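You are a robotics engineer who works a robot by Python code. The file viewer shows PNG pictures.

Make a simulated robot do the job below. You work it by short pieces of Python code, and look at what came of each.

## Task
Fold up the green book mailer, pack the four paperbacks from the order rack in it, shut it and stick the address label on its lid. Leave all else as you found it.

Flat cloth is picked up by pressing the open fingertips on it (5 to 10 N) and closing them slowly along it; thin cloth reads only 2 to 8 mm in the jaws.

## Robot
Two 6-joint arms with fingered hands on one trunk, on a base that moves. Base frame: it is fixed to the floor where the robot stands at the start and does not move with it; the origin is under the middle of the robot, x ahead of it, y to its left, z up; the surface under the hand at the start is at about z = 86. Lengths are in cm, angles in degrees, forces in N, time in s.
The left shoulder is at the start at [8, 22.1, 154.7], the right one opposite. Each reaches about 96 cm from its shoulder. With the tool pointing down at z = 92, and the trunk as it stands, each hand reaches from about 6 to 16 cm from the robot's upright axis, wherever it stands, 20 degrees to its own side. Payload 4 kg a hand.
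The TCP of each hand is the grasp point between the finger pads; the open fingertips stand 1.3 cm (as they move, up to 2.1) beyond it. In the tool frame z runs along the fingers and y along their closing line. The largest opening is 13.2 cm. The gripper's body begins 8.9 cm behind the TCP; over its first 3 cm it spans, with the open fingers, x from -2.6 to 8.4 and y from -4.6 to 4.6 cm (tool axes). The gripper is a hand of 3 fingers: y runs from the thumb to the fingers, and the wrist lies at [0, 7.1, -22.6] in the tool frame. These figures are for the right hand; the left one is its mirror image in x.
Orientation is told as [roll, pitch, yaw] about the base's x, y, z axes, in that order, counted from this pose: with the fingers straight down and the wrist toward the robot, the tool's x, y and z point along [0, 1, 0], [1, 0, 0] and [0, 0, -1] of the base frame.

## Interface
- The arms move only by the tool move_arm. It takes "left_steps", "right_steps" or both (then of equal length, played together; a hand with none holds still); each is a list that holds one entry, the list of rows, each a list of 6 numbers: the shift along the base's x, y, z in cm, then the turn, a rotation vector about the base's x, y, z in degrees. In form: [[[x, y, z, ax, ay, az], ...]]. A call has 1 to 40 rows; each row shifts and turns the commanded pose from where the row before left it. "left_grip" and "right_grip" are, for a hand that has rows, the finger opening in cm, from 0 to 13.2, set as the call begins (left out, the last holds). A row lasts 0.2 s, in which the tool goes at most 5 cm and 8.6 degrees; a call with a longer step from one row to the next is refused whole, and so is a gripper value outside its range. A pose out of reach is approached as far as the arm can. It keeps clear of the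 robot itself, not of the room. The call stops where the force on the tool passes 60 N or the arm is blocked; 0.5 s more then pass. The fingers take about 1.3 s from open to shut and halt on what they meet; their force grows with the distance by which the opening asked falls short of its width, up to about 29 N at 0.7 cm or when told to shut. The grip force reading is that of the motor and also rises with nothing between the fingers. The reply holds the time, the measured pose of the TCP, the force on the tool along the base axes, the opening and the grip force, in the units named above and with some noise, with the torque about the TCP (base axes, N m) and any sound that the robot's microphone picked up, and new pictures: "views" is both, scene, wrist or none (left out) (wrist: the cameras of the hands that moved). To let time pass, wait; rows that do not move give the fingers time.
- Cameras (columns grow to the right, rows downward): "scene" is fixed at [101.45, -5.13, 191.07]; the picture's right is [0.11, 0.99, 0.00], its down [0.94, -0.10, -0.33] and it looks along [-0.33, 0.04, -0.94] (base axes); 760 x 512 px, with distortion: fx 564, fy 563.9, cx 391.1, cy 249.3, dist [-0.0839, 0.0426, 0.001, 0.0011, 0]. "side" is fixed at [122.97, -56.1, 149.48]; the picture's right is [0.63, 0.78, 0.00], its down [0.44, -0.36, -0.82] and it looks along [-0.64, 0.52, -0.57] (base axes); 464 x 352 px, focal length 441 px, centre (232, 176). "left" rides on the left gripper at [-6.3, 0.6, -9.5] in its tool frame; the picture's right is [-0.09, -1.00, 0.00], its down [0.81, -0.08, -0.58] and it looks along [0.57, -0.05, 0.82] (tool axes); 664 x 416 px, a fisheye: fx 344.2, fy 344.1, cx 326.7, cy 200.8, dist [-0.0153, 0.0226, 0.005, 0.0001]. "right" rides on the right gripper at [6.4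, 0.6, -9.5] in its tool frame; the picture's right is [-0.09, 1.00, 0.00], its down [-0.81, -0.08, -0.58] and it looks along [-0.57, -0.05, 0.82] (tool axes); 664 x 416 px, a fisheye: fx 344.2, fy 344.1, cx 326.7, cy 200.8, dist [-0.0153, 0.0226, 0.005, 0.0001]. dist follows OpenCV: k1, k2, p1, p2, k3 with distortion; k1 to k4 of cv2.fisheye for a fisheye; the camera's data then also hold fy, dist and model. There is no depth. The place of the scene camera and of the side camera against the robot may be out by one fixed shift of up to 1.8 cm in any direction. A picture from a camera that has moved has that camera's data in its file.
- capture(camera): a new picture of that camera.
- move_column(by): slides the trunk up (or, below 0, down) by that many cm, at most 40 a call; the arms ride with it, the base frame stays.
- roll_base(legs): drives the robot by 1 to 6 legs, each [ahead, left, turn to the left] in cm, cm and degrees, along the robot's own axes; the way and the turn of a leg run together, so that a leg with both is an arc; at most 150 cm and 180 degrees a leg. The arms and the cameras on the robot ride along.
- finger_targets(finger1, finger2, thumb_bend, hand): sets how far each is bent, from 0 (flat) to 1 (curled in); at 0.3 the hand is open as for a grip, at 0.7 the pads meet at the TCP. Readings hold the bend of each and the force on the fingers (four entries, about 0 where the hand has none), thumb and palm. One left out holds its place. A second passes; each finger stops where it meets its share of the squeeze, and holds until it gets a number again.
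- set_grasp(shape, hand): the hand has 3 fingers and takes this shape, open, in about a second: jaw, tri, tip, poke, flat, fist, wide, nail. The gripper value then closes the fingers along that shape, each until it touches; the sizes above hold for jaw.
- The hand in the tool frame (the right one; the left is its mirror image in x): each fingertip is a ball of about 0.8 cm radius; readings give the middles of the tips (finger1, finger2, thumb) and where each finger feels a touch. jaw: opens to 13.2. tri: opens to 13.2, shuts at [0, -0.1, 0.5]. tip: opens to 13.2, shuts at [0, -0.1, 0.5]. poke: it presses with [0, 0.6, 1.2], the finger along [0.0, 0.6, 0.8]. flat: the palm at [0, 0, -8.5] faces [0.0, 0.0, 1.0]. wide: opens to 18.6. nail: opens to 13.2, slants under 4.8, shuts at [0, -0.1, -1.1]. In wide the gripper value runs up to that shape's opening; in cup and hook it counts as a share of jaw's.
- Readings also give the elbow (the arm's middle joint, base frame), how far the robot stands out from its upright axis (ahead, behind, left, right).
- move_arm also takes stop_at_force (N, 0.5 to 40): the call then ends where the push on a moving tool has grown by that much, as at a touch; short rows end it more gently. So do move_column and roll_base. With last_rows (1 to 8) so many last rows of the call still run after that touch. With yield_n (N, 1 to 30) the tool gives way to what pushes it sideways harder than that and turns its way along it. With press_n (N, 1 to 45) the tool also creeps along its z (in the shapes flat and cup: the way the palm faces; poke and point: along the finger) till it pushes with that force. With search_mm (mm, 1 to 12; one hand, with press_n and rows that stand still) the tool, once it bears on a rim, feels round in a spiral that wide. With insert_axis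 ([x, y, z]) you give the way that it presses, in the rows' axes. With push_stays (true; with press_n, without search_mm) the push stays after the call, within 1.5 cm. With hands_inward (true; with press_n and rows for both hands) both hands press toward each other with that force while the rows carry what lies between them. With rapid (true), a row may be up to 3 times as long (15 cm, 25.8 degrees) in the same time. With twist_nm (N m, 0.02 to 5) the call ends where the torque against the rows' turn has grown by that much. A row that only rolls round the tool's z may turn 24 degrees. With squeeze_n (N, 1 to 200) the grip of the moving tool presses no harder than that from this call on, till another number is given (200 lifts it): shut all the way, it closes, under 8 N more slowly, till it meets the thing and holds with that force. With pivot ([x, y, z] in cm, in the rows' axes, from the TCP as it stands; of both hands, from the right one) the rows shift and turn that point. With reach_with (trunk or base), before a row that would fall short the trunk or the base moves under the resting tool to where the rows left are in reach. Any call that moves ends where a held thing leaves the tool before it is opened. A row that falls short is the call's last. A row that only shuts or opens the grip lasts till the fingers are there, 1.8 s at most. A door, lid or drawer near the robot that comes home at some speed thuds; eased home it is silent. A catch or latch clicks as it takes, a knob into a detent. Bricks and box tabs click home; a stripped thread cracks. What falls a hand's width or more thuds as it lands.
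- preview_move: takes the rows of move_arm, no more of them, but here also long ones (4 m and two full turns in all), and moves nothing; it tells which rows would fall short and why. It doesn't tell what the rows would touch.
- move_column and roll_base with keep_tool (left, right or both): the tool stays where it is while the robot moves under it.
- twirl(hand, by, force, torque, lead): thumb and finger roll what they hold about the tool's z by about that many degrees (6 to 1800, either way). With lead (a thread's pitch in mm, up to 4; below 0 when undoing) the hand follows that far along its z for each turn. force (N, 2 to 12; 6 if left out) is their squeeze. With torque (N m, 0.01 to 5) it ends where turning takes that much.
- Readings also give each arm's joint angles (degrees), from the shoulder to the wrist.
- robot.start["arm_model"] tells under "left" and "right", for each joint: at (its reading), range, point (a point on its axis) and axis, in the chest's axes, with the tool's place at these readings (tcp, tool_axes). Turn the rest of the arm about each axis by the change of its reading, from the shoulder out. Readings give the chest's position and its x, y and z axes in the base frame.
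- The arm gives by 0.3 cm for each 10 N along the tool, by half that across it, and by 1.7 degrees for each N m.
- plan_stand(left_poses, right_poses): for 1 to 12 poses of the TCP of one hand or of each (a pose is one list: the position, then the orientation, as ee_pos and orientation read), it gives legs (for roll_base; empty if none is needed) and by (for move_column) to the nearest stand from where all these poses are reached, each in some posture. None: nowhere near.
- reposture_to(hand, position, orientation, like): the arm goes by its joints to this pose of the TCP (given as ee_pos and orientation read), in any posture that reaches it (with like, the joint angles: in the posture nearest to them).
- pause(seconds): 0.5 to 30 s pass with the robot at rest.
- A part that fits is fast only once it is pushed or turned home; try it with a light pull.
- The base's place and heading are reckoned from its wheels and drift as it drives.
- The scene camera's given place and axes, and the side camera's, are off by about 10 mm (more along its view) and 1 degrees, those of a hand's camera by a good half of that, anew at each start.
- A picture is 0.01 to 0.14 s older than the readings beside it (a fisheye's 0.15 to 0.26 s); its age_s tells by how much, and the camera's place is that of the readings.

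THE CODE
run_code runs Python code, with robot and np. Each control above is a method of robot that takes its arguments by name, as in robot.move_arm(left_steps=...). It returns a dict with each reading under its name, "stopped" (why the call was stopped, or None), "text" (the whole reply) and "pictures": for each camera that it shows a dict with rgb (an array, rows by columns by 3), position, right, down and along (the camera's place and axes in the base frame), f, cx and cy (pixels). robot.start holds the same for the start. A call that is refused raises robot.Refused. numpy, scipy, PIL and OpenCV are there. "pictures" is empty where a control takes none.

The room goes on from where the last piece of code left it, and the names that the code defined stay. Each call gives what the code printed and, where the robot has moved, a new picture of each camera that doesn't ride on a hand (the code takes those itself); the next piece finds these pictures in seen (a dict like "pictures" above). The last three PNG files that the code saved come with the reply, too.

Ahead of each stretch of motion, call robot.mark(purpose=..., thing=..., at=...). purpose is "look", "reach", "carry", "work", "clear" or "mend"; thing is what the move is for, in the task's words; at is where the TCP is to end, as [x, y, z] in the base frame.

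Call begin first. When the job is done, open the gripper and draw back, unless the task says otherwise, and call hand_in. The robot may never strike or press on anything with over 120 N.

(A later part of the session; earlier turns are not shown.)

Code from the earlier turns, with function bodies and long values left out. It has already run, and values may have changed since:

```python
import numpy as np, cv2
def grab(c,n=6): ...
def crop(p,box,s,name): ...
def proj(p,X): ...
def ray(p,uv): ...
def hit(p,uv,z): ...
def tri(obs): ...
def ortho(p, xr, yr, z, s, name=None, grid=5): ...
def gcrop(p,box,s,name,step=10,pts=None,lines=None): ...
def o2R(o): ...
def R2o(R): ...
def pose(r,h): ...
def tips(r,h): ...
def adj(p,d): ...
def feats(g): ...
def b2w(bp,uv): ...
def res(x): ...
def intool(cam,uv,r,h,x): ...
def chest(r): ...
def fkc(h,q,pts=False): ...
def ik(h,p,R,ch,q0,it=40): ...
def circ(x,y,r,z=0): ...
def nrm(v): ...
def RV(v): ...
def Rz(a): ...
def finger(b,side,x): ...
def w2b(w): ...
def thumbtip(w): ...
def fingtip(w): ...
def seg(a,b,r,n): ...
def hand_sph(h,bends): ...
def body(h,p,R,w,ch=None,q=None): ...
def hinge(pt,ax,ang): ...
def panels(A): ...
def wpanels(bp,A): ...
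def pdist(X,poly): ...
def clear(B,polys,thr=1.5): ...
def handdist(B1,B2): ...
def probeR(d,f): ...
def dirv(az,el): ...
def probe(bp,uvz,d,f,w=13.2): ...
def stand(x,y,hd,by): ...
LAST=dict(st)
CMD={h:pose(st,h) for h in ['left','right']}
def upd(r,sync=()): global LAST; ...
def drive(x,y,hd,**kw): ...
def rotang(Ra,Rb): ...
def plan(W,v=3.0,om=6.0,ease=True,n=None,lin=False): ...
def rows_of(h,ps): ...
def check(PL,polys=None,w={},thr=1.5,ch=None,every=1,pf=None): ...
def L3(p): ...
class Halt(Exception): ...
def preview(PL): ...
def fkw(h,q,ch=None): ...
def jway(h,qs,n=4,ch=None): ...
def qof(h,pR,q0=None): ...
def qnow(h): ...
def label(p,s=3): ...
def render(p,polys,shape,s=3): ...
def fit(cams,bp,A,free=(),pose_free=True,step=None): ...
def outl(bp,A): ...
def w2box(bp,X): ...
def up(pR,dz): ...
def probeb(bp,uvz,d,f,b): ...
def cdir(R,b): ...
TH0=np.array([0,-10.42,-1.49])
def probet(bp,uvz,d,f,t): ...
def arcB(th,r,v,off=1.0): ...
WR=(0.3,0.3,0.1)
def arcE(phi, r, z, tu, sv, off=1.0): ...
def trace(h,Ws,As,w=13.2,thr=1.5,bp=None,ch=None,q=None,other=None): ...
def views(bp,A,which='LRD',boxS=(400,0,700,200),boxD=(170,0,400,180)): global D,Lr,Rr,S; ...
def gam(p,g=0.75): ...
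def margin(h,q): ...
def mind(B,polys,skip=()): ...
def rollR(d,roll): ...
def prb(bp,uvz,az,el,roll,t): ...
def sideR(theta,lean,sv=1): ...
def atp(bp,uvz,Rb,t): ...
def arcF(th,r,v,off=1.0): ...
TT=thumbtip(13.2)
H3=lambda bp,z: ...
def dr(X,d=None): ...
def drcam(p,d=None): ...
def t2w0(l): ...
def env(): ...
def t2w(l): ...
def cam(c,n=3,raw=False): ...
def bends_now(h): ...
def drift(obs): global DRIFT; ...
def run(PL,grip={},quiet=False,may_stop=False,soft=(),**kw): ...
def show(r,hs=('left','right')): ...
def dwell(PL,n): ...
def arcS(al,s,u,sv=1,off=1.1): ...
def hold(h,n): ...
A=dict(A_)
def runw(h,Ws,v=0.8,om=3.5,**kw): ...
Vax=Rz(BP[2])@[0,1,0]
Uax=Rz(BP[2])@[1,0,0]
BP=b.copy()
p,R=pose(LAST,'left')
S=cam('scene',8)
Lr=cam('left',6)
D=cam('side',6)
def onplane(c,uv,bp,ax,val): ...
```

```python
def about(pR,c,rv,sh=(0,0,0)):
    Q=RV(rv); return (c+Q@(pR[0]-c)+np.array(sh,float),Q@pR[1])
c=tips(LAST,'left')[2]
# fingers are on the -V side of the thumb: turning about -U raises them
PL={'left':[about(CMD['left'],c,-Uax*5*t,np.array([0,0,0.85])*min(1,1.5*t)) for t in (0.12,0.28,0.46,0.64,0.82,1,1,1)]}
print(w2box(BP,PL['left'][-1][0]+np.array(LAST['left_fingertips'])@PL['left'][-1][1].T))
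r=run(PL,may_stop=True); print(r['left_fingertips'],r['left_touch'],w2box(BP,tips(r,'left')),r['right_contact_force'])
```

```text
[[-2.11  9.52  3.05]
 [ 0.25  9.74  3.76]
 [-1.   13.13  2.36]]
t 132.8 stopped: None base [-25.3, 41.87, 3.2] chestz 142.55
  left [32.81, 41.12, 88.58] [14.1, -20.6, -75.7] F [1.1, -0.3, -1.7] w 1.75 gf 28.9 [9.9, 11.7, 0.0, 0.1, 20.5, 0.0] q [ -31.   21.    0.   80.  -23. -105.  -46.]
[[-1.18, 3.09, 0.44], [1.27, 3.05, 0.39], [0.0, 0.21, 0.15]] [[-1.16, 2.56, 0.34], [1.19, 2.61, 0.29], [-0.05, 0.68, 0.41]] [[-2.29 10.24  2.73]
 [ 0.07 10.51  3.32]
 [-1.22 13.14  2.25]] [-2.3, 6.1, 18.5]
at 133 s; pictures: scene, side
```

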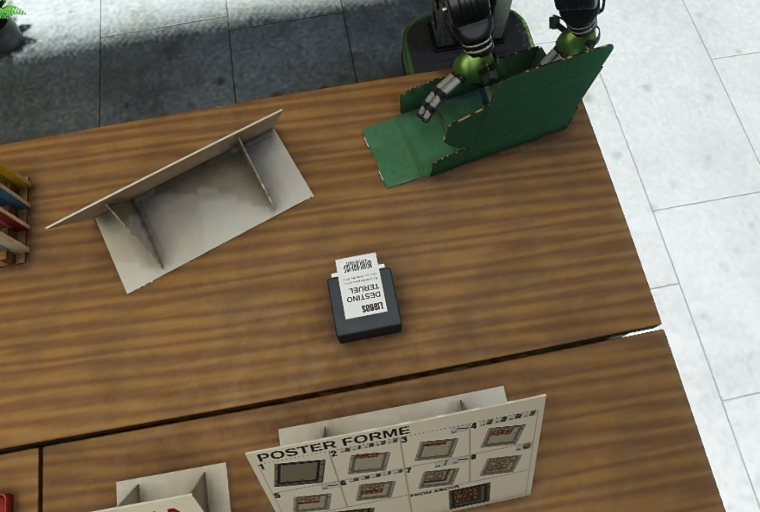

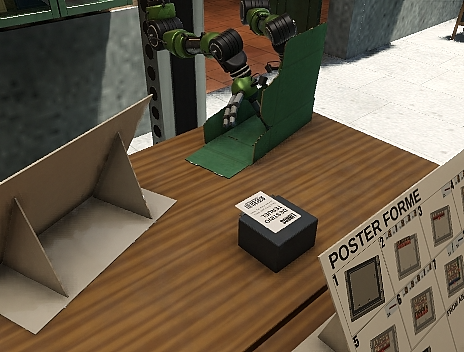

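```python
c=tips(LAST,'left')[2]
PL={'left':[about(CMD['left'],c,-Uax*4*t,(np.array([0,0,0.15])+Vax*0.15)*t) for t in (0.2,0.45,0.75,1,1,1)]}
r=run(PL,may_stop=True); print(r['left_fingertips'],r['left_touch'],w2box(BP,tips(r,'left')),r['right_contact_force'])
S=cam('scene',4); Lr=cam('left',3)
gcrop(gam(S,0.5),(505,25,575,85),12,'a.png',10); gcrop(gam(Lr,0.5),(0,0,664,416),1.6,'b.png',50)
```

```text
off left [-0.13 -0.09 -0.26] 1.0
t 135.4 stopped: None base [-25.3, 41.87, 3.2] chestz 142.45
  left [32.86, 41.23, 88.56] [13.8, -24.1, -75.5] F [1.6, -3.8, -4.2] w 1.46 gf 28.8 [12.0, 11.2, 0.1, 0.1, 19.3, 0.0] q [ -29.   20.    0.   82.  -20. -103.  -46.]
[[-1.15, 2.81, 0.45], [1.19, 2.94, 0.37], [0.0, 0.21, 0.15]] [[-1.04, 2.24, 0.32], [1.21, 2.4, 0.22], [-0.06, 0.71, 0.45]] [[-2.18 10.62  2.79]
 [ 0.08 10.77  3.42]
 [-1.14 13.23  2.24]] [-2.1, 3.3, 17.7]
at 135 s; pictures: scene, side, a.png, b.png
```

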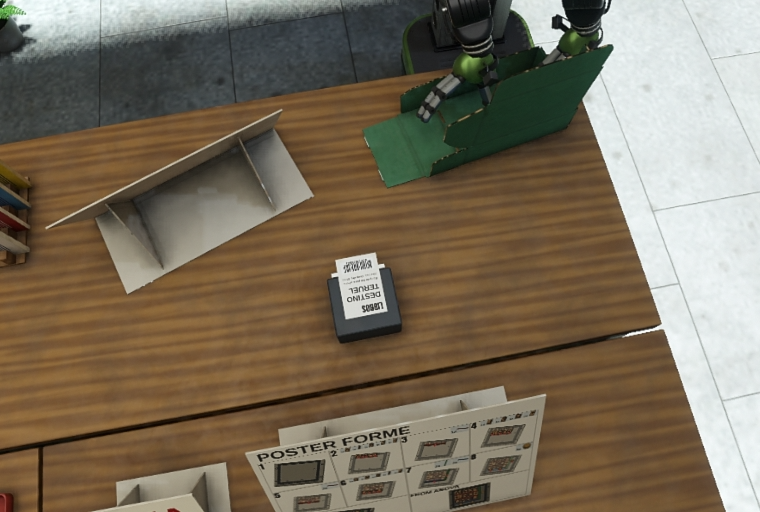

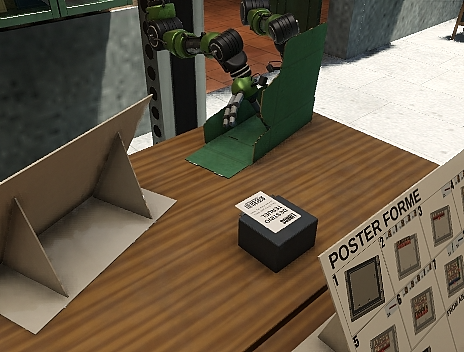

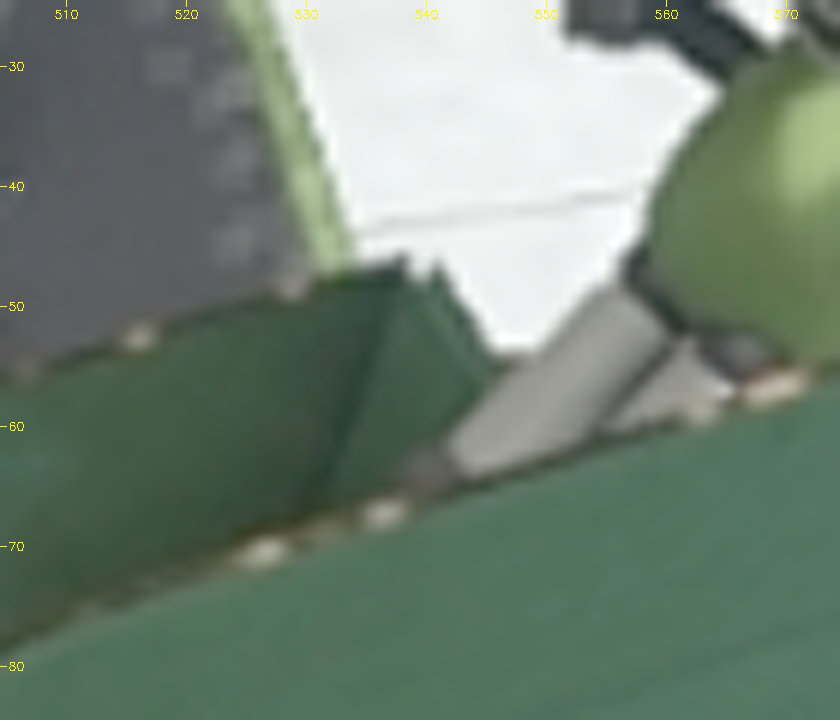

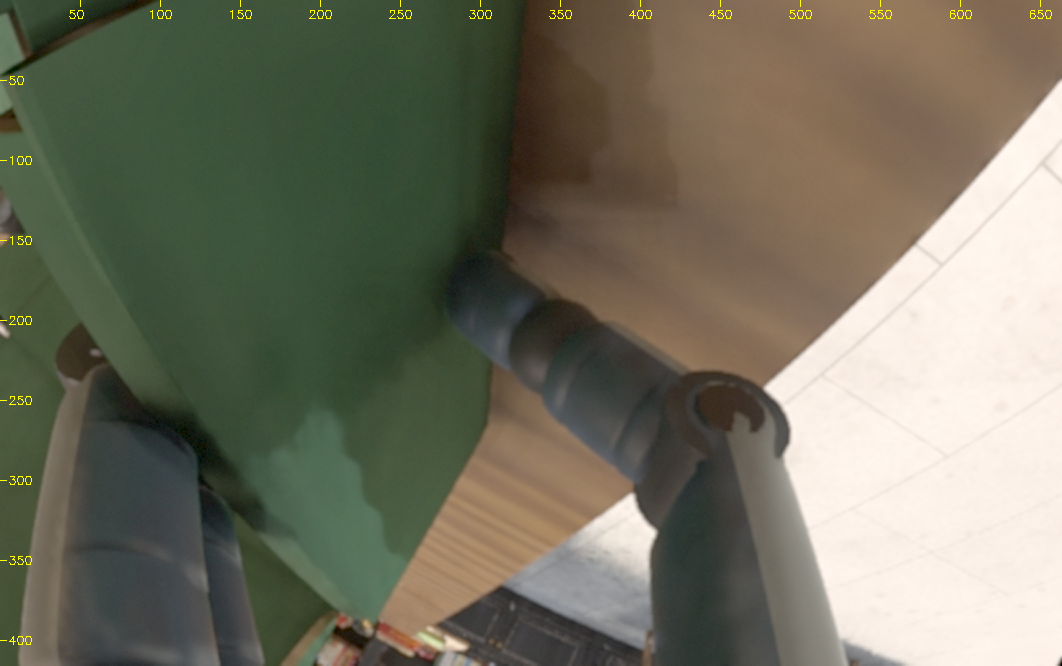

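```python
c=tips(LAST,'left')[2]
PL={'left':[about(CMD['left'],c,Uax*7*t,(np.array([0,0,-0.4])-Vax*0.1)*t) for t in (0.15,0.35,0.55,0.75,0.9,1,1)]}
r=run(PL,may_stop=True); print(r['left_fingertips'],r['left_touch'],w2box(BP,tips(r,'left')),r['right_contact_force']); print([k for k in r if 'sound' in k or 'heard' in k])
S=cam('scene',4); gcrop(gam(S,0.5),(505,25,575,85),12,'a.png',10)
```

```text
t 137.5 stopped: None base [-25.29, 41.86, 3.1] chestz 142.53
  left [32.85, 41.19, 88.56] [14.2, -18.3, -75.9] F [1.9, 1.8, 0.7] w 1.43 gf 28.7 [8.9, 11.2, 0.0, 0.0, 20.6, 0.0] q [ -31.   22.    0.   78.  -25. -106.  -46.]
[[-1.18, 2.53, 0.39], [1.26, 2.79, 0.34], [0.0, 0.21, 0.15]] [[-1.11, 2.13, 0.27], [1.22, 2.32, 0.25], [0.01, 0.81, 0.4]] [[-2.25 10.84  2.45]
 [ 0.1  10.79  3.15]
 [-1.16 13.2   2.22]] [0.6, -6.2, 16.2]
[]
at 137 s; pictures: scene, side, a.png
```

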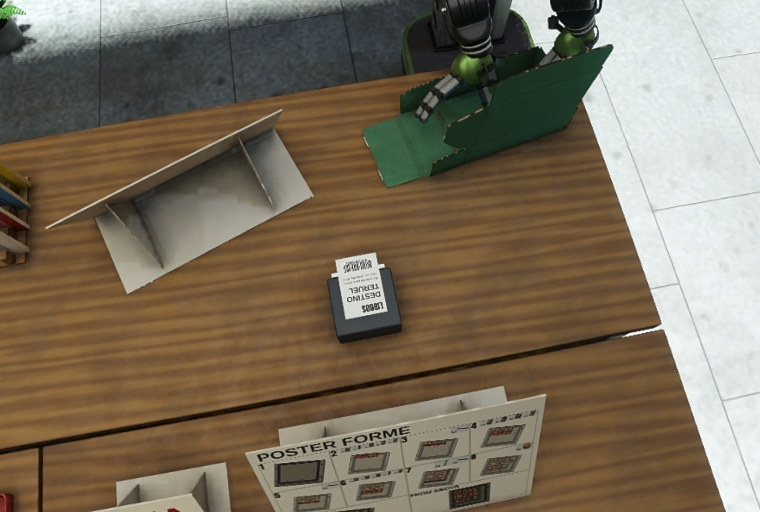

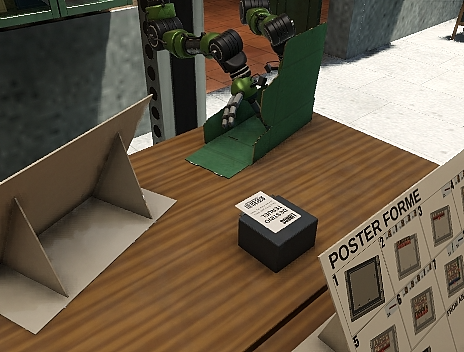

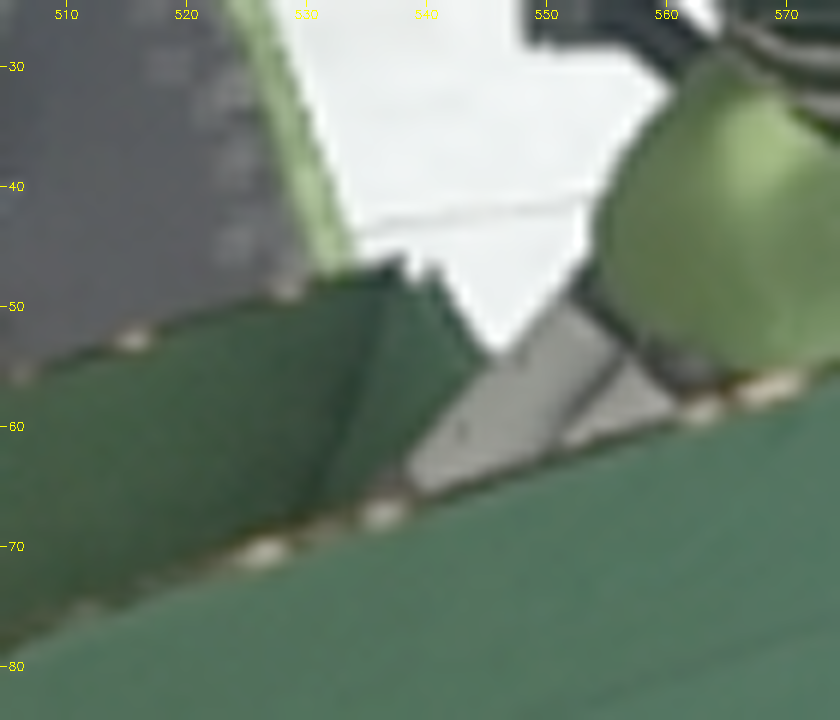

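```python
p,R=CMD['left']
r=run({'left':[(p-Vax*1.2*t,R) for t in (0,0.4,0.8,1,1,1)]},grip={'left':5.0},may_stop=True); print(r['left_fingertips'],r.get('left_touch'),w2box(BP,tips(r,'left')),r['right_contact_force'])
S=cam('scene',4); Lr=cam('left',3)
gcrop(gam(S,0.5),(505,25,575,85),12,'a.png',10); gcrop(gam(Lr,0.5),(0,0,664,416),1.6,'b.png',50)
```

```text
off left [-0.25  0.04  0.19] 0.2
t 141.1 stopped: None base [-25.3, 41.87, 3.2] chestz 142.56
  left [33.06, 40.06, 88.64] [14.1, -18.2, -75.9] F [-0.9, -0.8, 1.8] w 5.0 gf 0.1 [0.1, 0.0, 0.0, 0.0, 2.4, 0.0] q [ -32.   24.    0.   76.  -25. -106.  -45.]
[[-1.24, 3.38, 0.5], [1.18, 3.41, 0.5], [0.0, -3.37, 0.38]] [None, None, [-0.5, -3.76, 1.46]] [[-2.36  8.84  2.68]
 [-0.01  9.    3.25]
 [-1.18 15.39  0.97]] [-0.5, 0.9, 15.6]
at 141 s; pictures: scene, side, a.png, b.png
```

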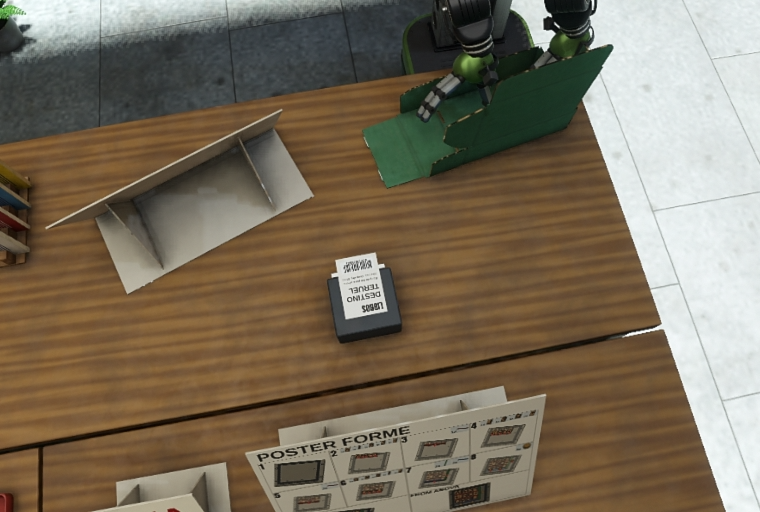

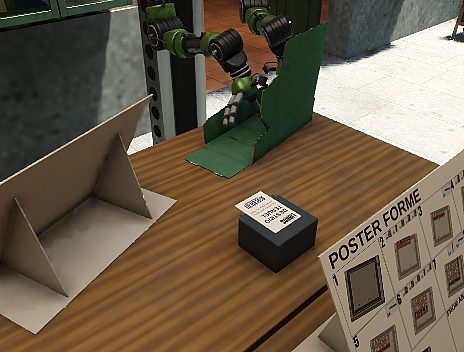

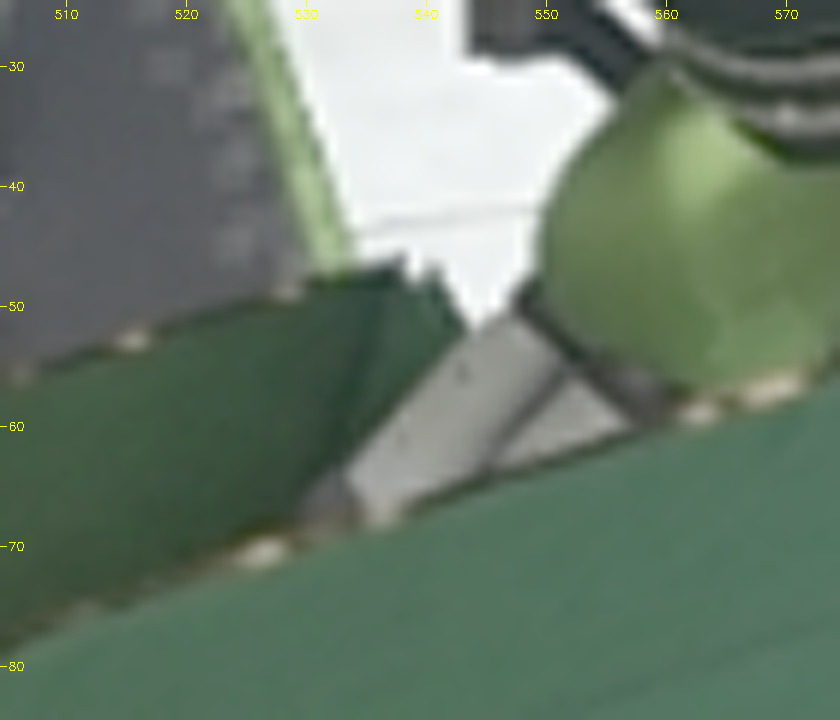

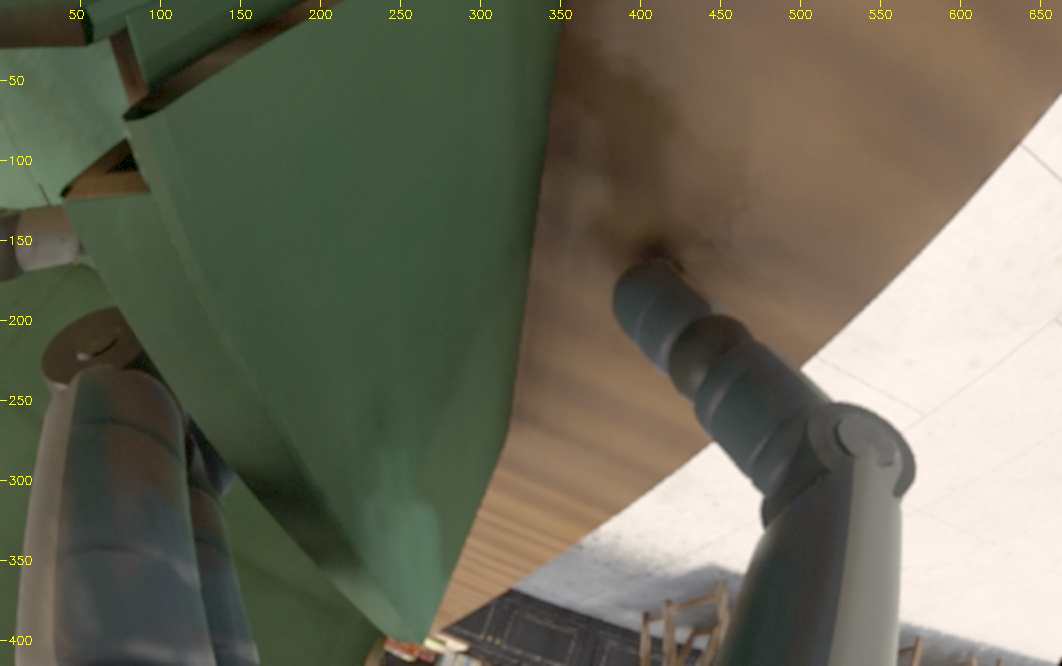

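```python
gcrop(gam(Lr,0.45),(0,0,200,170),6,'a.png',10)
print(w2box(BP,Lr['position']))
for u in (-7.75,-7.6): print(u,onplane(Lr,[(93.5,121),(38.5,122.5),(80,86)],BP,0,u))
print(onplane(Lr,[(88,72),(77,73)],BP,0,-8.3))
print(LAST['text'][-600:])
```

```text
[[-9.47 14.8   9.5 ]]
-7.75 [[-7.75 12.13  7.99]
 [-7.75 11.39  8.22]
 [-7.75 11.33  7.54]]
-7.6 [[-7.6  11.89  7.86]
 [-7.6  11.09  8.11]
 [-7.6  11.03  7.37]]
[[-8.3  12.31  7.98]
 [-8.3  12.19  8.01]]
 [0.3, 0.3, 0.0]
right_finger forces: [0.1, 0.0, 0.0, 0.1, 16.5, 0.0]
right_fingertips: [[1.2, 7.41, 0.54], [-1.27, 7.42, 0.46], [-0.02, -10.42, -1.5]]
right_touch: [-, -, [-0.54, -11.41, -1.36]]
right_joint angles: [3.6, 8.4, 0.0, 95.6, 15.5, -76.7, 69.2]
right_elbow: [-6.97, 20.3, 106.23]
left joints allow a turn about the tool's z of: [120.0, -40.0]
trunk travel left (down, up): [-67.8, 16.2]
robot x, y, heading: [-25.3, 41.87, 3.2]
stands out: [66.4, 29.0, 32.0, 36.5]
chest position: [-25.13, 41.93, 142.56]
chest axes: [[0.9985, 0.0551, -0.0004], [-0.0551, 0.9985, 0.0], [0.0004, 0.0, 1.0]]
at 141 s; pictures: a.png
```

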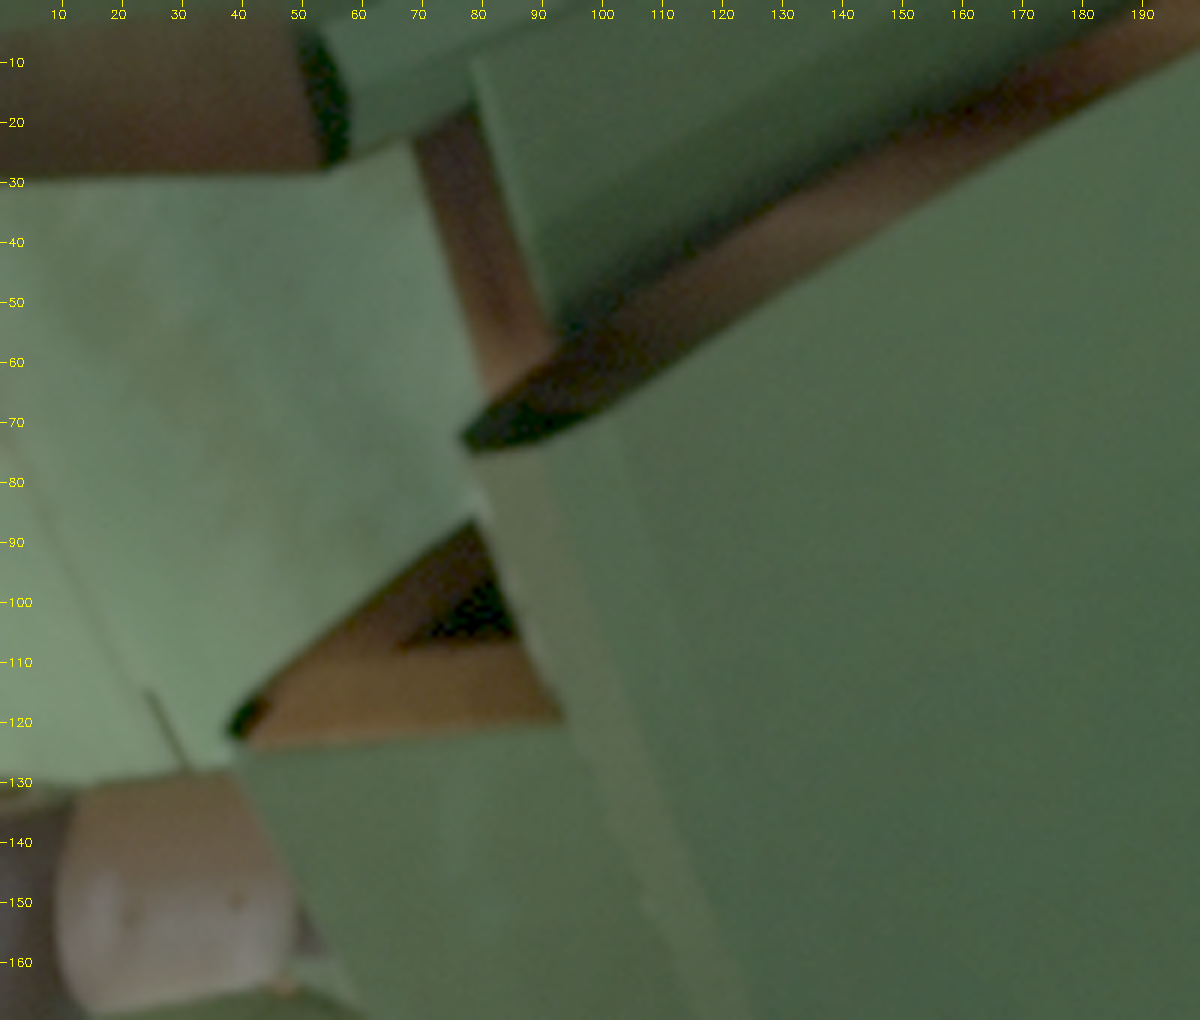

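```python
p,R=CMD['left']; print(w2box(BP,p))
pu=p+np.array([0,0,2.3])-Vax*0.35
r=run(plan({'left':[(pu,R)]},v=0.9),quiet=True)
r=upd(robot.move_arm(left_steps=[[[0]*6]*2],left_grip=0,squeeze_n=9)); show(r,['left']); print(r['left_fingertips'],w2box(BP,tips(r,'left')))
r=run({'left':[(pu-np.array([0,0,d]),R) for d in (0.3,0.7,1.1,1.5,1.8,1.8)]},may_stop=True); print(r['left_fingertips'],w2box(BP,tips(r,'left')))
Lr=cam('left',3); gcrop(gam(Lr,0.45),(0,0,260,200),5,'a.png',10); print(w2box(BP,Lr['position']))
```

```text
[[-1.04 12.2   2.18]]
  off left [-0.26  0.25  0.22] 0.2
t 146.3 stopped: None base [-25.3, 41.87, 3.2] chestz 142.56
  left [33.14, 39.91, 90.95] [14.1, -18.1, -75.9] F [-0.4, 0.9, 0.5] w 0.76 gf 9.4 [5.0, 3.5, 0.0, 0.0, 9.1, 0.0] q [ -32.   24.    0.   79.  -25. -109.  -47.]
[[-1.28, 1.2, 0.62], [1.26, 1.44, 0.52], [0.03, -1.25, 0.38]] [[-2.33 10.71  4.18]
 [ 0.11 10.7   4.94]
 [-1.11 13.21  3.95]]
  off left [-0.2   0.36  1.26] 0.8
t 148.2 stopped: None base [-25.29, 41.87, 3.2] chestz 142.62
  left [33.2, 40.04, 90.21] [14.7, -18.4, -75.8] F [-3.2, 8.5, 23.2] w 1.22 gf 9.3 [6.8, 5.5, 0.1, 0.0, 21.9, 0.0] q [ -32.   24.    0.   78.  -25. -108.  -46.]
[[-1.18, 1.4, 0.54], [1.12, 1.65, 0.44], [0.01, -0.81, 0.11]] [[-2.15 10.66  3.6 ]
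 [ 0.05 10.64  4.33]
 [-1.11 12.98  3.59]]
[[-9.46 14.65 11.03]]
at 148 s; pictures: scene, side, a.png
```

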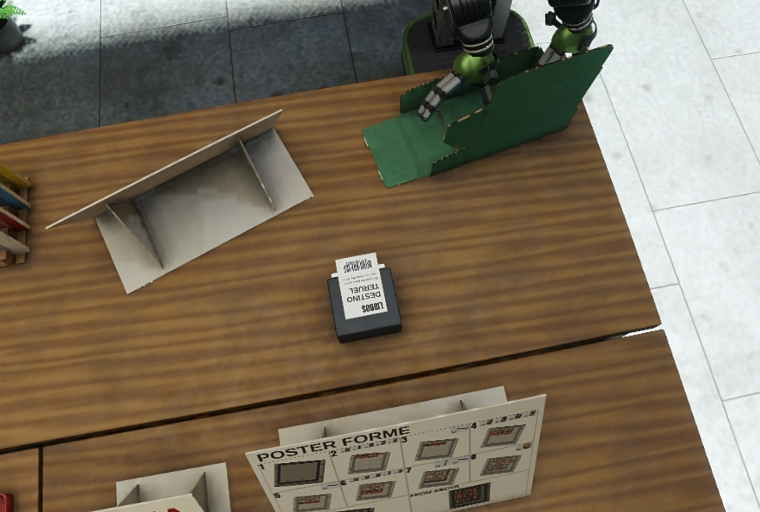

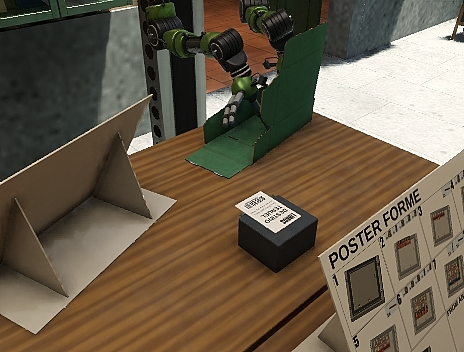

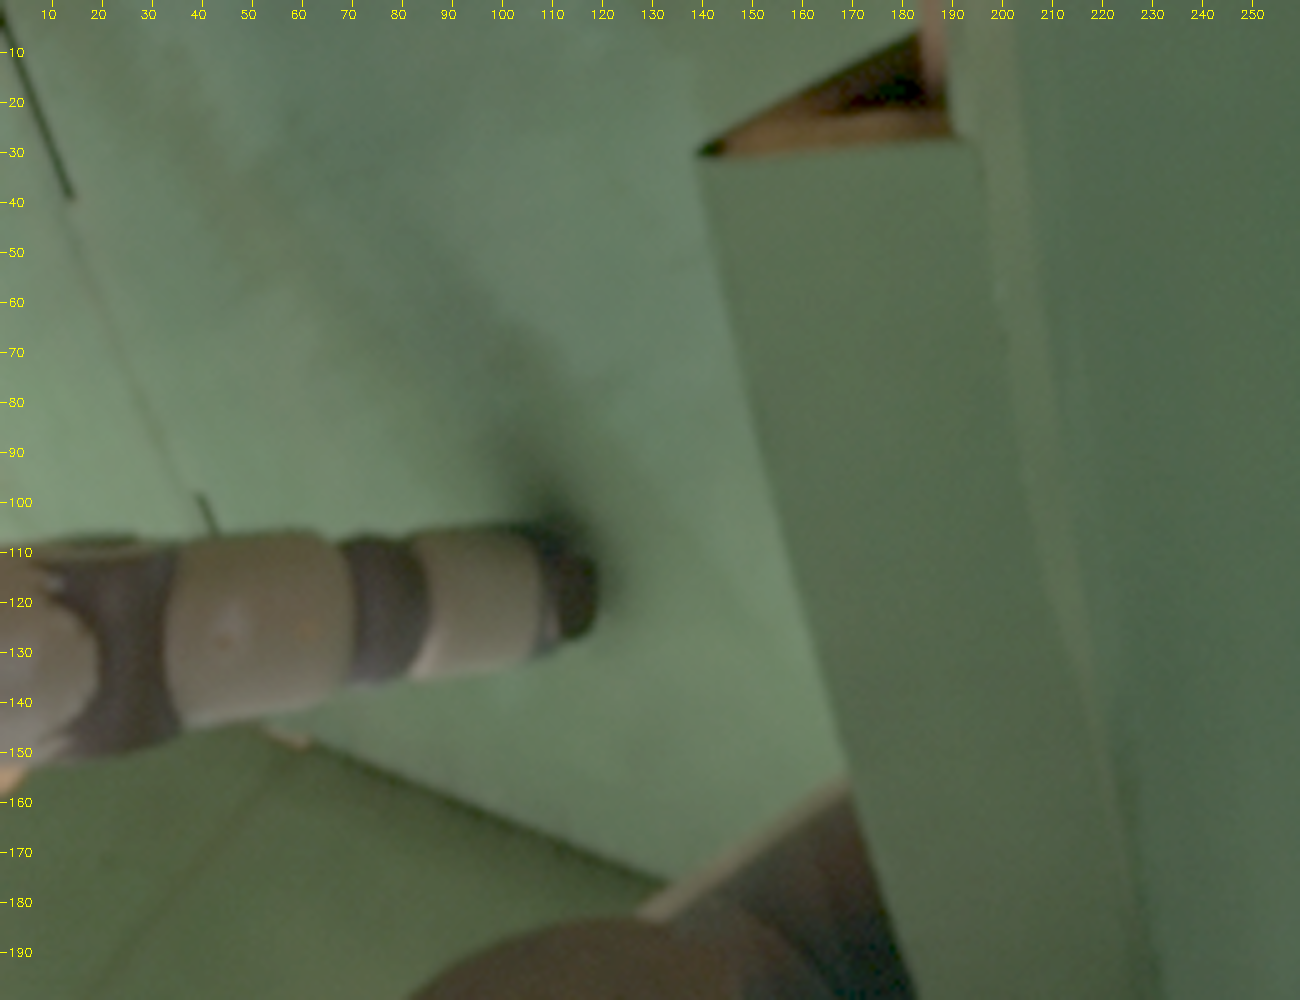

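```python
for u in (-7.75,-7.6): print(u,onplane(Lr,[(191,27.5),(139,31),(183,7)],BP,0,u))
gcrop(gam(Lr,0.5),(0,0,664,416),1.8,'b.png',50)
print(LAST['left_touch'])
```

```text
-7.75 [[-7.75 11.63  7.48]
 [-7.75 10.86  7.73]
 [-7.75 10.88  6.73]]
-7.6 [[-7.6  11.37  7.17]
 [-7.6  10.53  7.44]
 [-7.6  10.55  6.35]]
[[-1.1, 0.91, 0.45], [1.18, 1.08, 0.41], [-0.08, -0.28, 0.32]]
at 148 s; pictures: b.png
```

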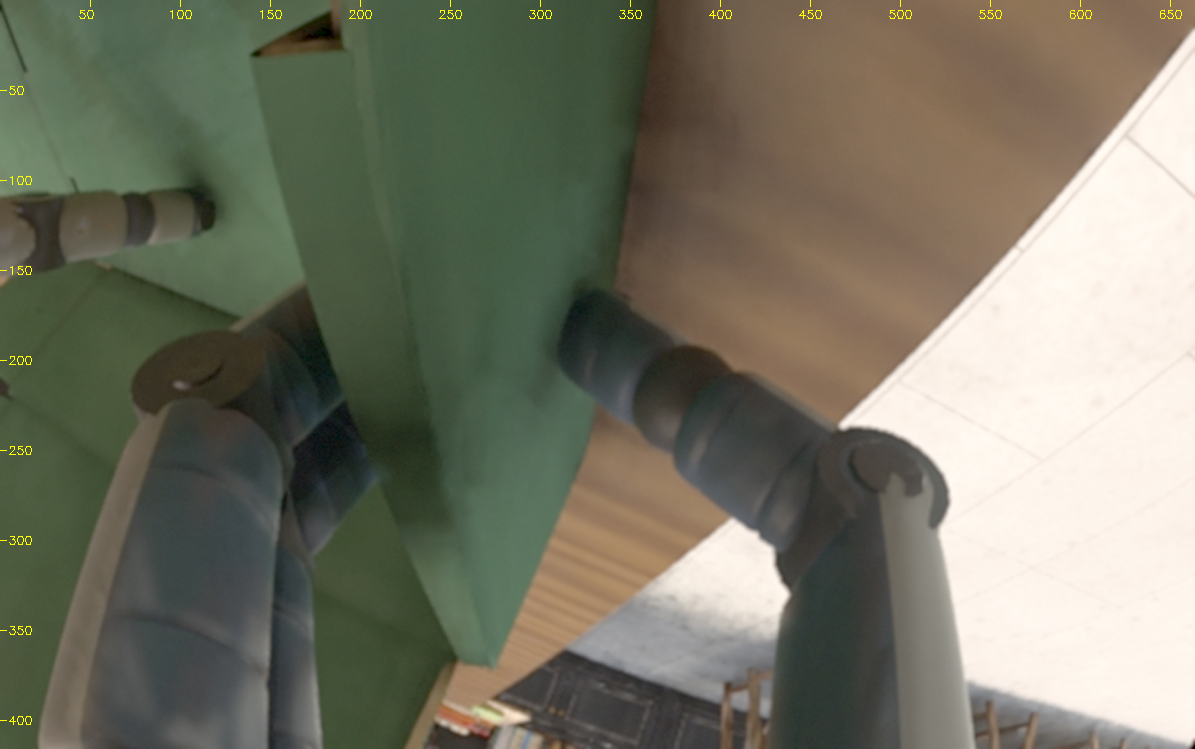

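```python
A.update(SL=90,IL=180,eFL=90,eBL=90,dL=88)
BPN=np.array([35.8,28.5,-27,86.27])
print('table edge in new box frame',w2box(BPN,t2w([(0,-20,0),(0,-30,0),(0,-40,0),(0,-50,0)])))
def mv(pR,b0,b1): Q=Rz(b1[2]-b0[2]); return (np.r_[b1[:2],0]+Q@(pR[0]-np.r_[b0[:2],0]),Q@pR[1])
pin=up(CMD['left'],1.25)
TB=np.array([0,-1.3,0.35]); FT=np.array([0,6.04,0.47])
keys={'pin0':('left',pin),'pin1':('left',mv(pin,BP,BPN)),'hold':('left',prb(BPN,(1,3,0.8),-15,62,-90,TH0)),
'G0':('right',prb(BPN,(-12,-17.5,3.5),55,27,5,TT)),'G1':('right',prb(BPN,arcE(118,5.6,3.2,-1,-1),85,25,0,TT)),
'E0':('right',prb(BPN,(10.5,-22,3.5),80,25,0,TT)),'E1':('right',prb(BPN,arcE(118,5.6,3.2,1,-1),65,25,0,TT)),
'S00':('right',atp(BPN,(-4,-32,-2.2),sideR(0,15,-1),FT)),'S0':('right',atp(BPN,(-4,-25,-2.2),sideR(0,15,-1),FT)),'S1':('right',atp(BPN,(-1,-13.3,5),sideR(20,8,-1),TB)),'S2':('right',atp(BPN,(-1,-13.3,3),sideR(76,14,-1),TB))}
for s_ in [(-25.3,41.9,3.2,-12.1),(-25.3,41.9,-15,-12.1),(-25.3,36,-15,-12.1),(-22,36,-22,-12.1)]:
    ch=stand(*s_); print(s_)
    for k,(h,(p,R)) in keys.items():
        q,e=ik(h,p,R,ch,[0,0,0,100,30,-60,0],80); print('   ',k,np.round(q),round(e,1),round(margin(h,q)))
```

```text
table edge in new box frame [[-10.36  -6.84  -0.22]
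 [ -5.26 -15.45  -0.22]
 [ -0.17 -24.05  -0.22]
 [  4.93 -32.66  -0.22]]
(-25.3, 41.9, 3.2, -12.1)
    pin0 [ -32.   25.    0.   76.  -25. -108.  -46.] 0.0 7
    pin1 [-26.  34.   0.  61. -22. -83. -87.] 0.0 32
    hold [-31.  25.   0.  74.   7. -71.  75.] 0.0 44
    G0 [ 56. -30.   0. 111.  64. -78. -89.] 0.0 -41
    G1 [ 38.   1.   0.  83.  64. -90. -97.] 0.0 25
    E0 [  49.   25.    0.   50.   63.  -92. -107.] 0.0 23
    E1 [ 35.  -4.   0.  89.  65. -70. -87.] 0.0 40
    S00 [  66.   17.    0.   38.   46.  -82. -129.] 0.0 33
    S0 [  57.    9.    0.   50.   50.  -78. -121.] 0.0 37
    S1 [ 32.   0.   0.  99.  30. -93. -82.] 0.0 22
    S2 [   1.    6.    0.  102.  -30. -109.  -64.] 0.0 6
(-25.3, 41.9, -15, -12.1)
    pin0 [ -15.   13.    0.   93.  -26. -113.  -48.] 0.0 2
    pin1 [ -7.  21.   0.  82. -21. -90. -90.] 0.0 25
    hold [-14.  13.   0.  91.   7. -76.  76.] 0.0 39
    G0 [ 19. -24.   0. 107.  63. -62. -78.] 0.0 0
    G1 [ 13.  10.   0.  72.  65. -83. -96.] 0.0 32
    E0 [  24.   37.    0.   30.   66.  -82. -112.] 0.0 28
    E1 [ 10.   4.   0.  79.  65. -62. -84.] 0.0 53
    S00 [  38.   24.    0.   26.   52.  -73. -128.] 0.0 24
    S0 [  29.   16.    0.   39.   55.  -70. -119.] 0.0 37
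    S1 [  7.   9.   0.  88.  29. -88. -77.] 0.0 27
    S2 [ -19.   17.    0.   88.  -30. -107.  -61.] 0.0 8
(-25.3, 36, -15, -12.1)
    pin0 [  -8.    9.    0.   99.  -26. -111.  -55.] 0.0 4
    pin1 [ -1.  18.   0.  87. -20. -89. -97.] 0.0 26
    hold [ -7.   9.   0.  96.  10. -79.  70.] 0.0 36
    G0 [  4. -28.   0. 110.  61. -48. -72.] 0.0 15
    G1 [  6.   6.   0.  77.  66. -77. -92.] 0.0 38
    E0 [  19.   26.    0.   49.   66.  -81. -103.] 0.0 34
    E1 [  1.   1.   0.  83.  63. -55. -79.] 0.0 51
    S00 [  33.   11.    0.   46.   53.  -74. -119.] 0.0 41
    S0 [  22.    8.    0.   51.   56.  -67. -112.] 0.0 48
    S1 [ -0.   6.   0.  92.  27. -85. -70.] 0.0 30
    S2 [ -26.   18.    0.   86.  -30. -110.  -54.] 0.0 5
(-22, 36, -22, -12.1)
    pin0 [  -2.    1.    0.  109.  -27. -113.  -55.] 0.0 2
    pin1 [  6.   9.   0.  99. -20. -92. -98.] 0.0 23
    hold [ -0.   0.   0. 107.  10. -80.  71.] 0.0 35
    G0 [ -2. -29.   0. 110.  61. -48. -72.] 0.0 24
    G1 [ -1.   5.   0.  78.  65. -77. -91.] 0.0 38
    E0 [  13.   25.    0.   50.   66.  -82. -102.] 0.0 33
    E1 [ -5.   0.   0.  84.  63. -55. -79.] 0.0 47
    S00 [  26.   11.    0.   47.   52.  -74. -119.] 0.0 41
    S0 [  16.    7.    0.   52.   56.  -68. -112.] 0.0 47
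    S1 [ -7.   6.   0.  93.  27. -85. -70.] 0.0 30
    S2 [ -33.   17.    0.   87.  -30. -110.  -54.] 0.0 5
at 148 s; pictures: none, as the robot has not moved
```

```python
BW=np.array([0,0,0,86.27]); CMD['right']=pose(LAST,'right')
pin=up(CMD['left'],1.2)
Wr=[up(CMD['right'],2.5),prb(BP,(-0.5,-4,10.5),12,58,90,TH0),prb(BP,(-10,-8,12),8,50,65,TH0),prb(BW,(21,12,11),18,42,40,TH0)]
PL=plan({'right':Wr,'left':[pin]*4},v=[1.5,3,3,3],om=6)
check(PL,wpanels(BP,A),w={'right':WR,'left':1.0},thr=-0.4)
for i in range(0,len(PL['right']),2): print(i,clear(body('right',*PL['right'][i],WR),wpanels(BP,A),1.5))
Bw=body('right',*Wr[-1],WR,chest(LAST),qof('right',Wr[-1]))
print([clear(Bw,wpanels(BP+(BPN-BP)*t,A),3) for t in (0,0.3,0.6,1)])
```

```text
12  right IK e=0.0 q=[ 35. -17.   0. 132.  34. -83.   2.]
13  right IK e=0.0 q=[ 39. -20.   0. 133.  37. -83.  -7.]
14  right IK e=0.0 q=[ 42. -21.   0. 133.  39. -83. -11.]
rows 15 min joint margin -10 end q {'right': array([ 42., -21.,   0., 133.,  39., -83., -11.]), 'left': array([ -32.,   26.,    0.,   75.,  -25., -107.,  -46.])}
0 ['base:thd:0.3']
2 []
4 []
6 []
8 []
10 []
12 []
14 []
[[], [], [], []]
at 148 s; pictures: none, as the robot has not moved
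```

```python
Wr=[up(CMD['right'],2.5),prb(BP,(-0.5,-4,10.5),12,58,90,TH0),prb(BW,(25,15,11),8,56,65,TH0)]
PL=plan({'right':Wr,'left':[pin]*3},v=[1.5,3,3],om=6)
check(PL,wpanels(BP,A),w={'right':WR,'left':1.0},thr=-0.4)
Bw=body('right',*Wr[-1],WR,chest(LAST),qof('right',Wr[-1]))
cl=[clear(Bw,wpanels(BP+(BPN-BP)*t,A),1.5) for t in (0,0.3,0.6,0.8,1)]; print(cl)
assert not any(cl)
robot.mark(purpose='clear',thing='green book mailer',at=L3(Wr[-1][0]))
r=run(PL,squeeze_n=18,grip={'left':0})
PL=plan({'left':[mv(pin,BP,BP+(BPN-BP)*t) for t in (0.25,0.5,0.75,1)]},v=1.2,om=3.5)
check(PL,w={'right':WR,'left':1.0})
robot.mark(purpose='carry',thing='green book mailer',at=L3(PL['left'][-1][0]))
r=run(PL)
S=cam('scene'); D=cam('side'); b,A_=fit([S,D],BPN,A,free=['B','lid','F','SR'])
tb=t2w([(60,0,0),(0,0,0),(0,-60,0)])
gcrop(gam(S),(340,0,660,200),4,'a.png',20,lines=outl(b,A_)+[tb]); gcrop(gam(D),(140,0,380,180),5,'b.png',20,lines=outl(b,A_))
```

```text
rows 12 min joint margin 8 end q {'right': array([ 19., -11.,   0., 133.,  13., -90.,  45.]), 'left': array([ -32.,   26.,    0.,   75.,  -25., -107.,  -46.])}
[[], [], [], [], []]
  off right [-0.05 -0.2  -0.69] 2.5
t 152.1 stopped: None base [-25.3, 41.87, 3.2] chestz 142.49
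  right [26.15, 6.76, 103.26] [45.7, -47.8, -89.1] F [-0.1, 0.2, -0.1] w 16.41 gf 0.1 [0.1, 0.0, 0.0, 0.1, 0.1, 0.0] q [ 18. -13.   0. 133.  10. -88.  44.]
  left [33.36, 39.71, 90.35] [14.1, -18.0, -75.8] F [-0.6, 0.6, -0.7] w 0.94 gf 17.8 [10.0, 8.0, 0.0, 0.0, 18.1, 0.0] q [ -32.   24.    0.   78.  -25. -108.  -46.]
rows 14 min joint margin 8 end q {'left': array([-25.,  34.,   0.,  62., -21., -83., -87.])}
  off left [-0.2   0.14  0.05] 0.4
t 155.2 stopped: None base [-25.3, 41.87, 3.2] chestz 142.49
  left [40.05, 39.67, 90.2] [13.7, -17.9, -116.7] F [-0.5, -0.7, -0.1] w 0.87 gf 18.2 [9.9, 8.0, 0.1, 0.0, 18.1, 0.0] q [-26.  33.   0.  64. -22. -84. -88.]
fit [ 35.93  27.63 -21.31  86.27] {'B': 85, 'lid': 1, 'dL': 88, 'eBL': 90, 'F': 85, 'eFL': 90, 'SL': 90, 'IL': 180, 'SR': 1}
at 155 s; pictures: scene, side, a.png, b.png
```

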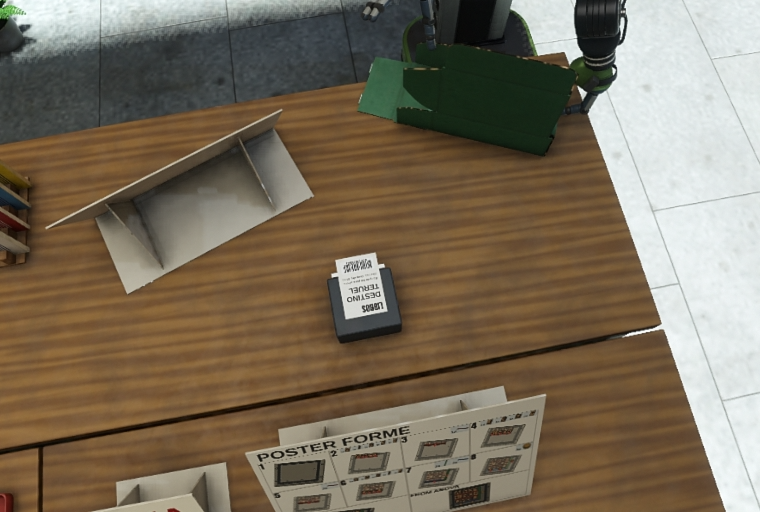

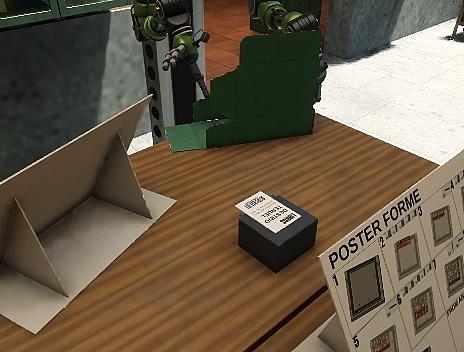

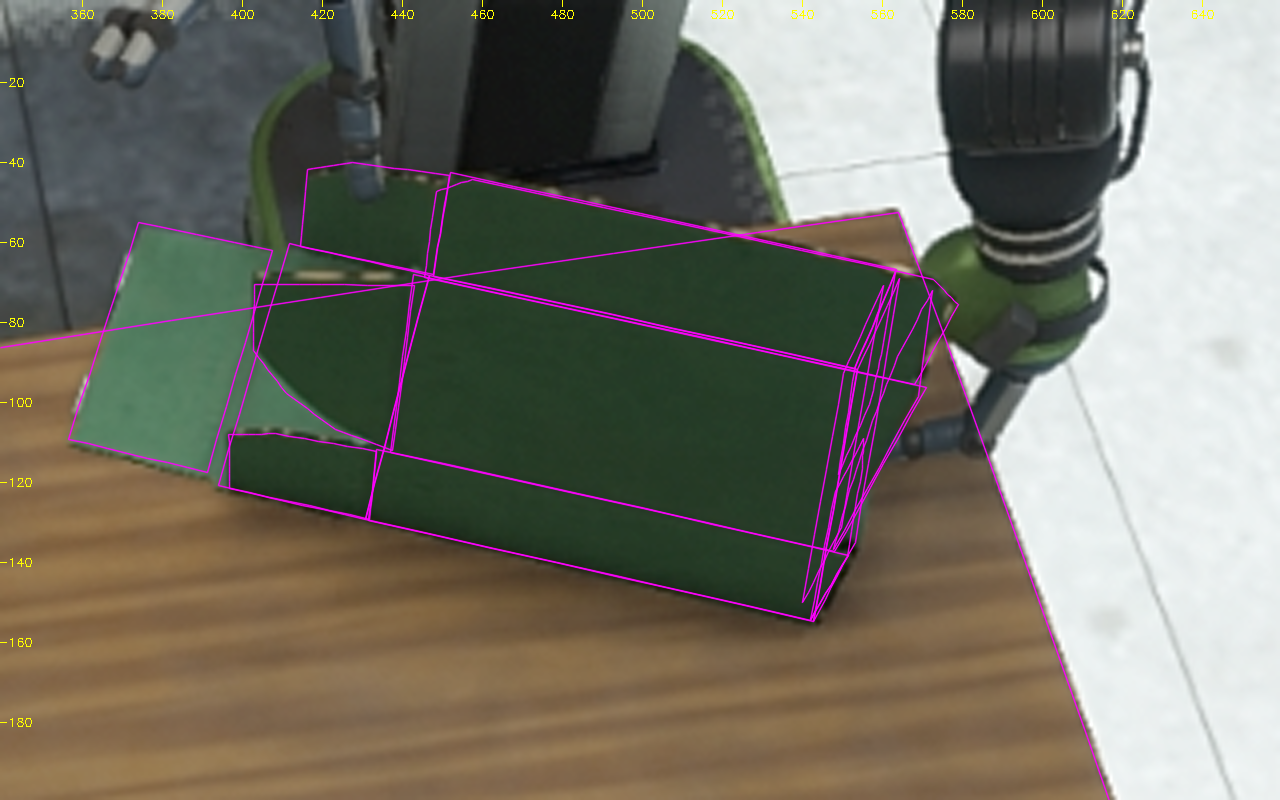

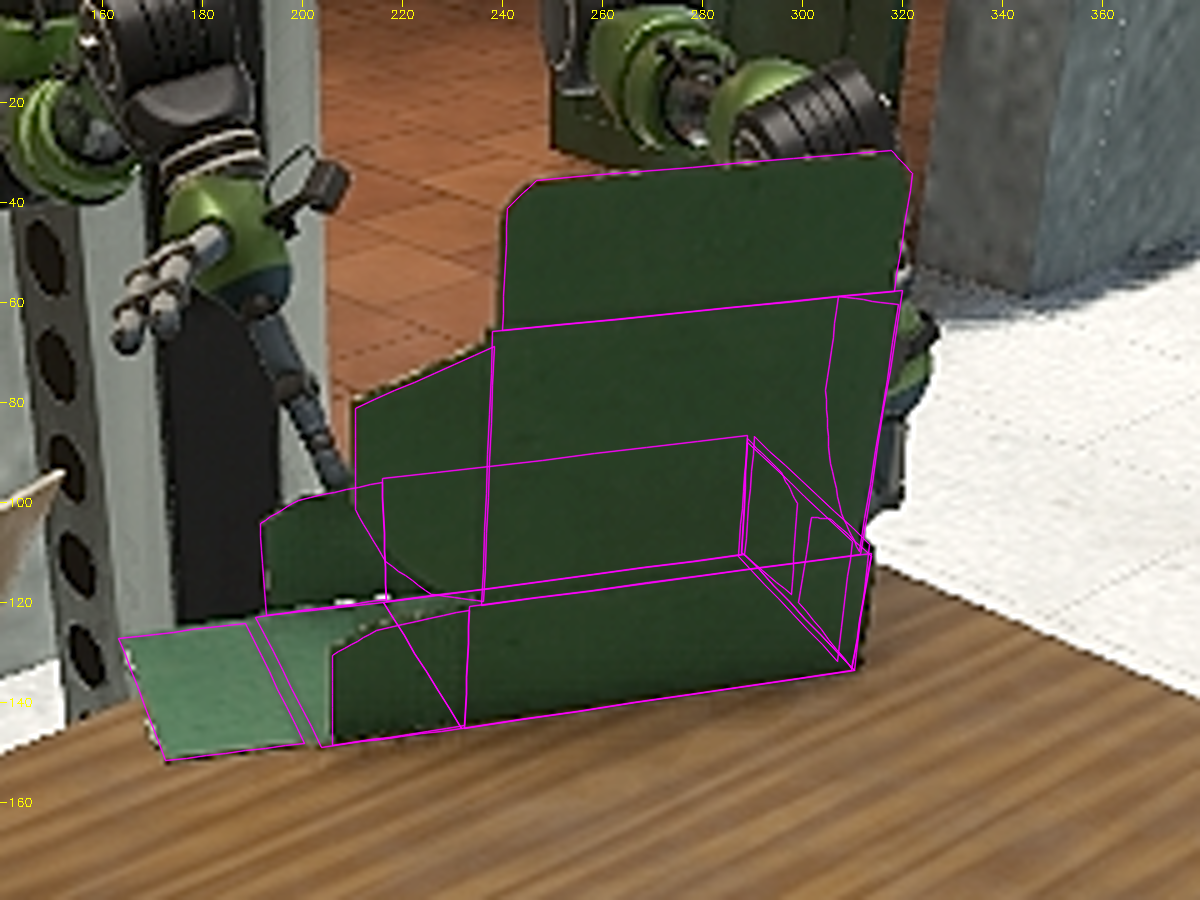

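```python
BP=b.copy(); A={**A,'B':86,'lid':1,'F':86}
TC0=np.array([0,0,0.5])
print(w2box(BP,CMD['left'][0]))
Wl=[up(CMD['left'],3),atp(BP,(-1.5,11.8,10.6),sideR(72,13),TC0),atp(BP,(-0.5,6.5,10.8),sideR(73,11),TC0),atp(BP,(1.5,4,6.5),sideR(74,9),TC0)]
PL=plan({'left':Wl},v=[1.5,2,2,1.8],om=5); PL['left']=[CMD['left']]+PL['left']
check(PL,wpanels(BP,A),w={'right':WR,'left':3.5},thr=0.6)
trace('left',[atp(BP,(2,4,0.8),sideR(74,9),TC0)],[{}],w=0.0,thr=2)
```

```text
[[-0.3  12.65  3.88]]
0  left ['IL:f1p:0.6']
rows 13 min joint margin 16 end q {'left': array([-34.,  44.,   0.,  50., -25., -91., -77.])}
0 [-34.  48.   0.  33. -25. -79. -71.] 0.02 ['table:thd:-0.0', 'base:thd:-0.2', 'F:cam:1.2', 'eBL:thp:1.7', 'dL:neck:0.9', 'SL:thp:1.7', 'IL:thp:0.9'] wrist-cam:12.3
at 155 s; pictures: none, as the robot has not moved
```

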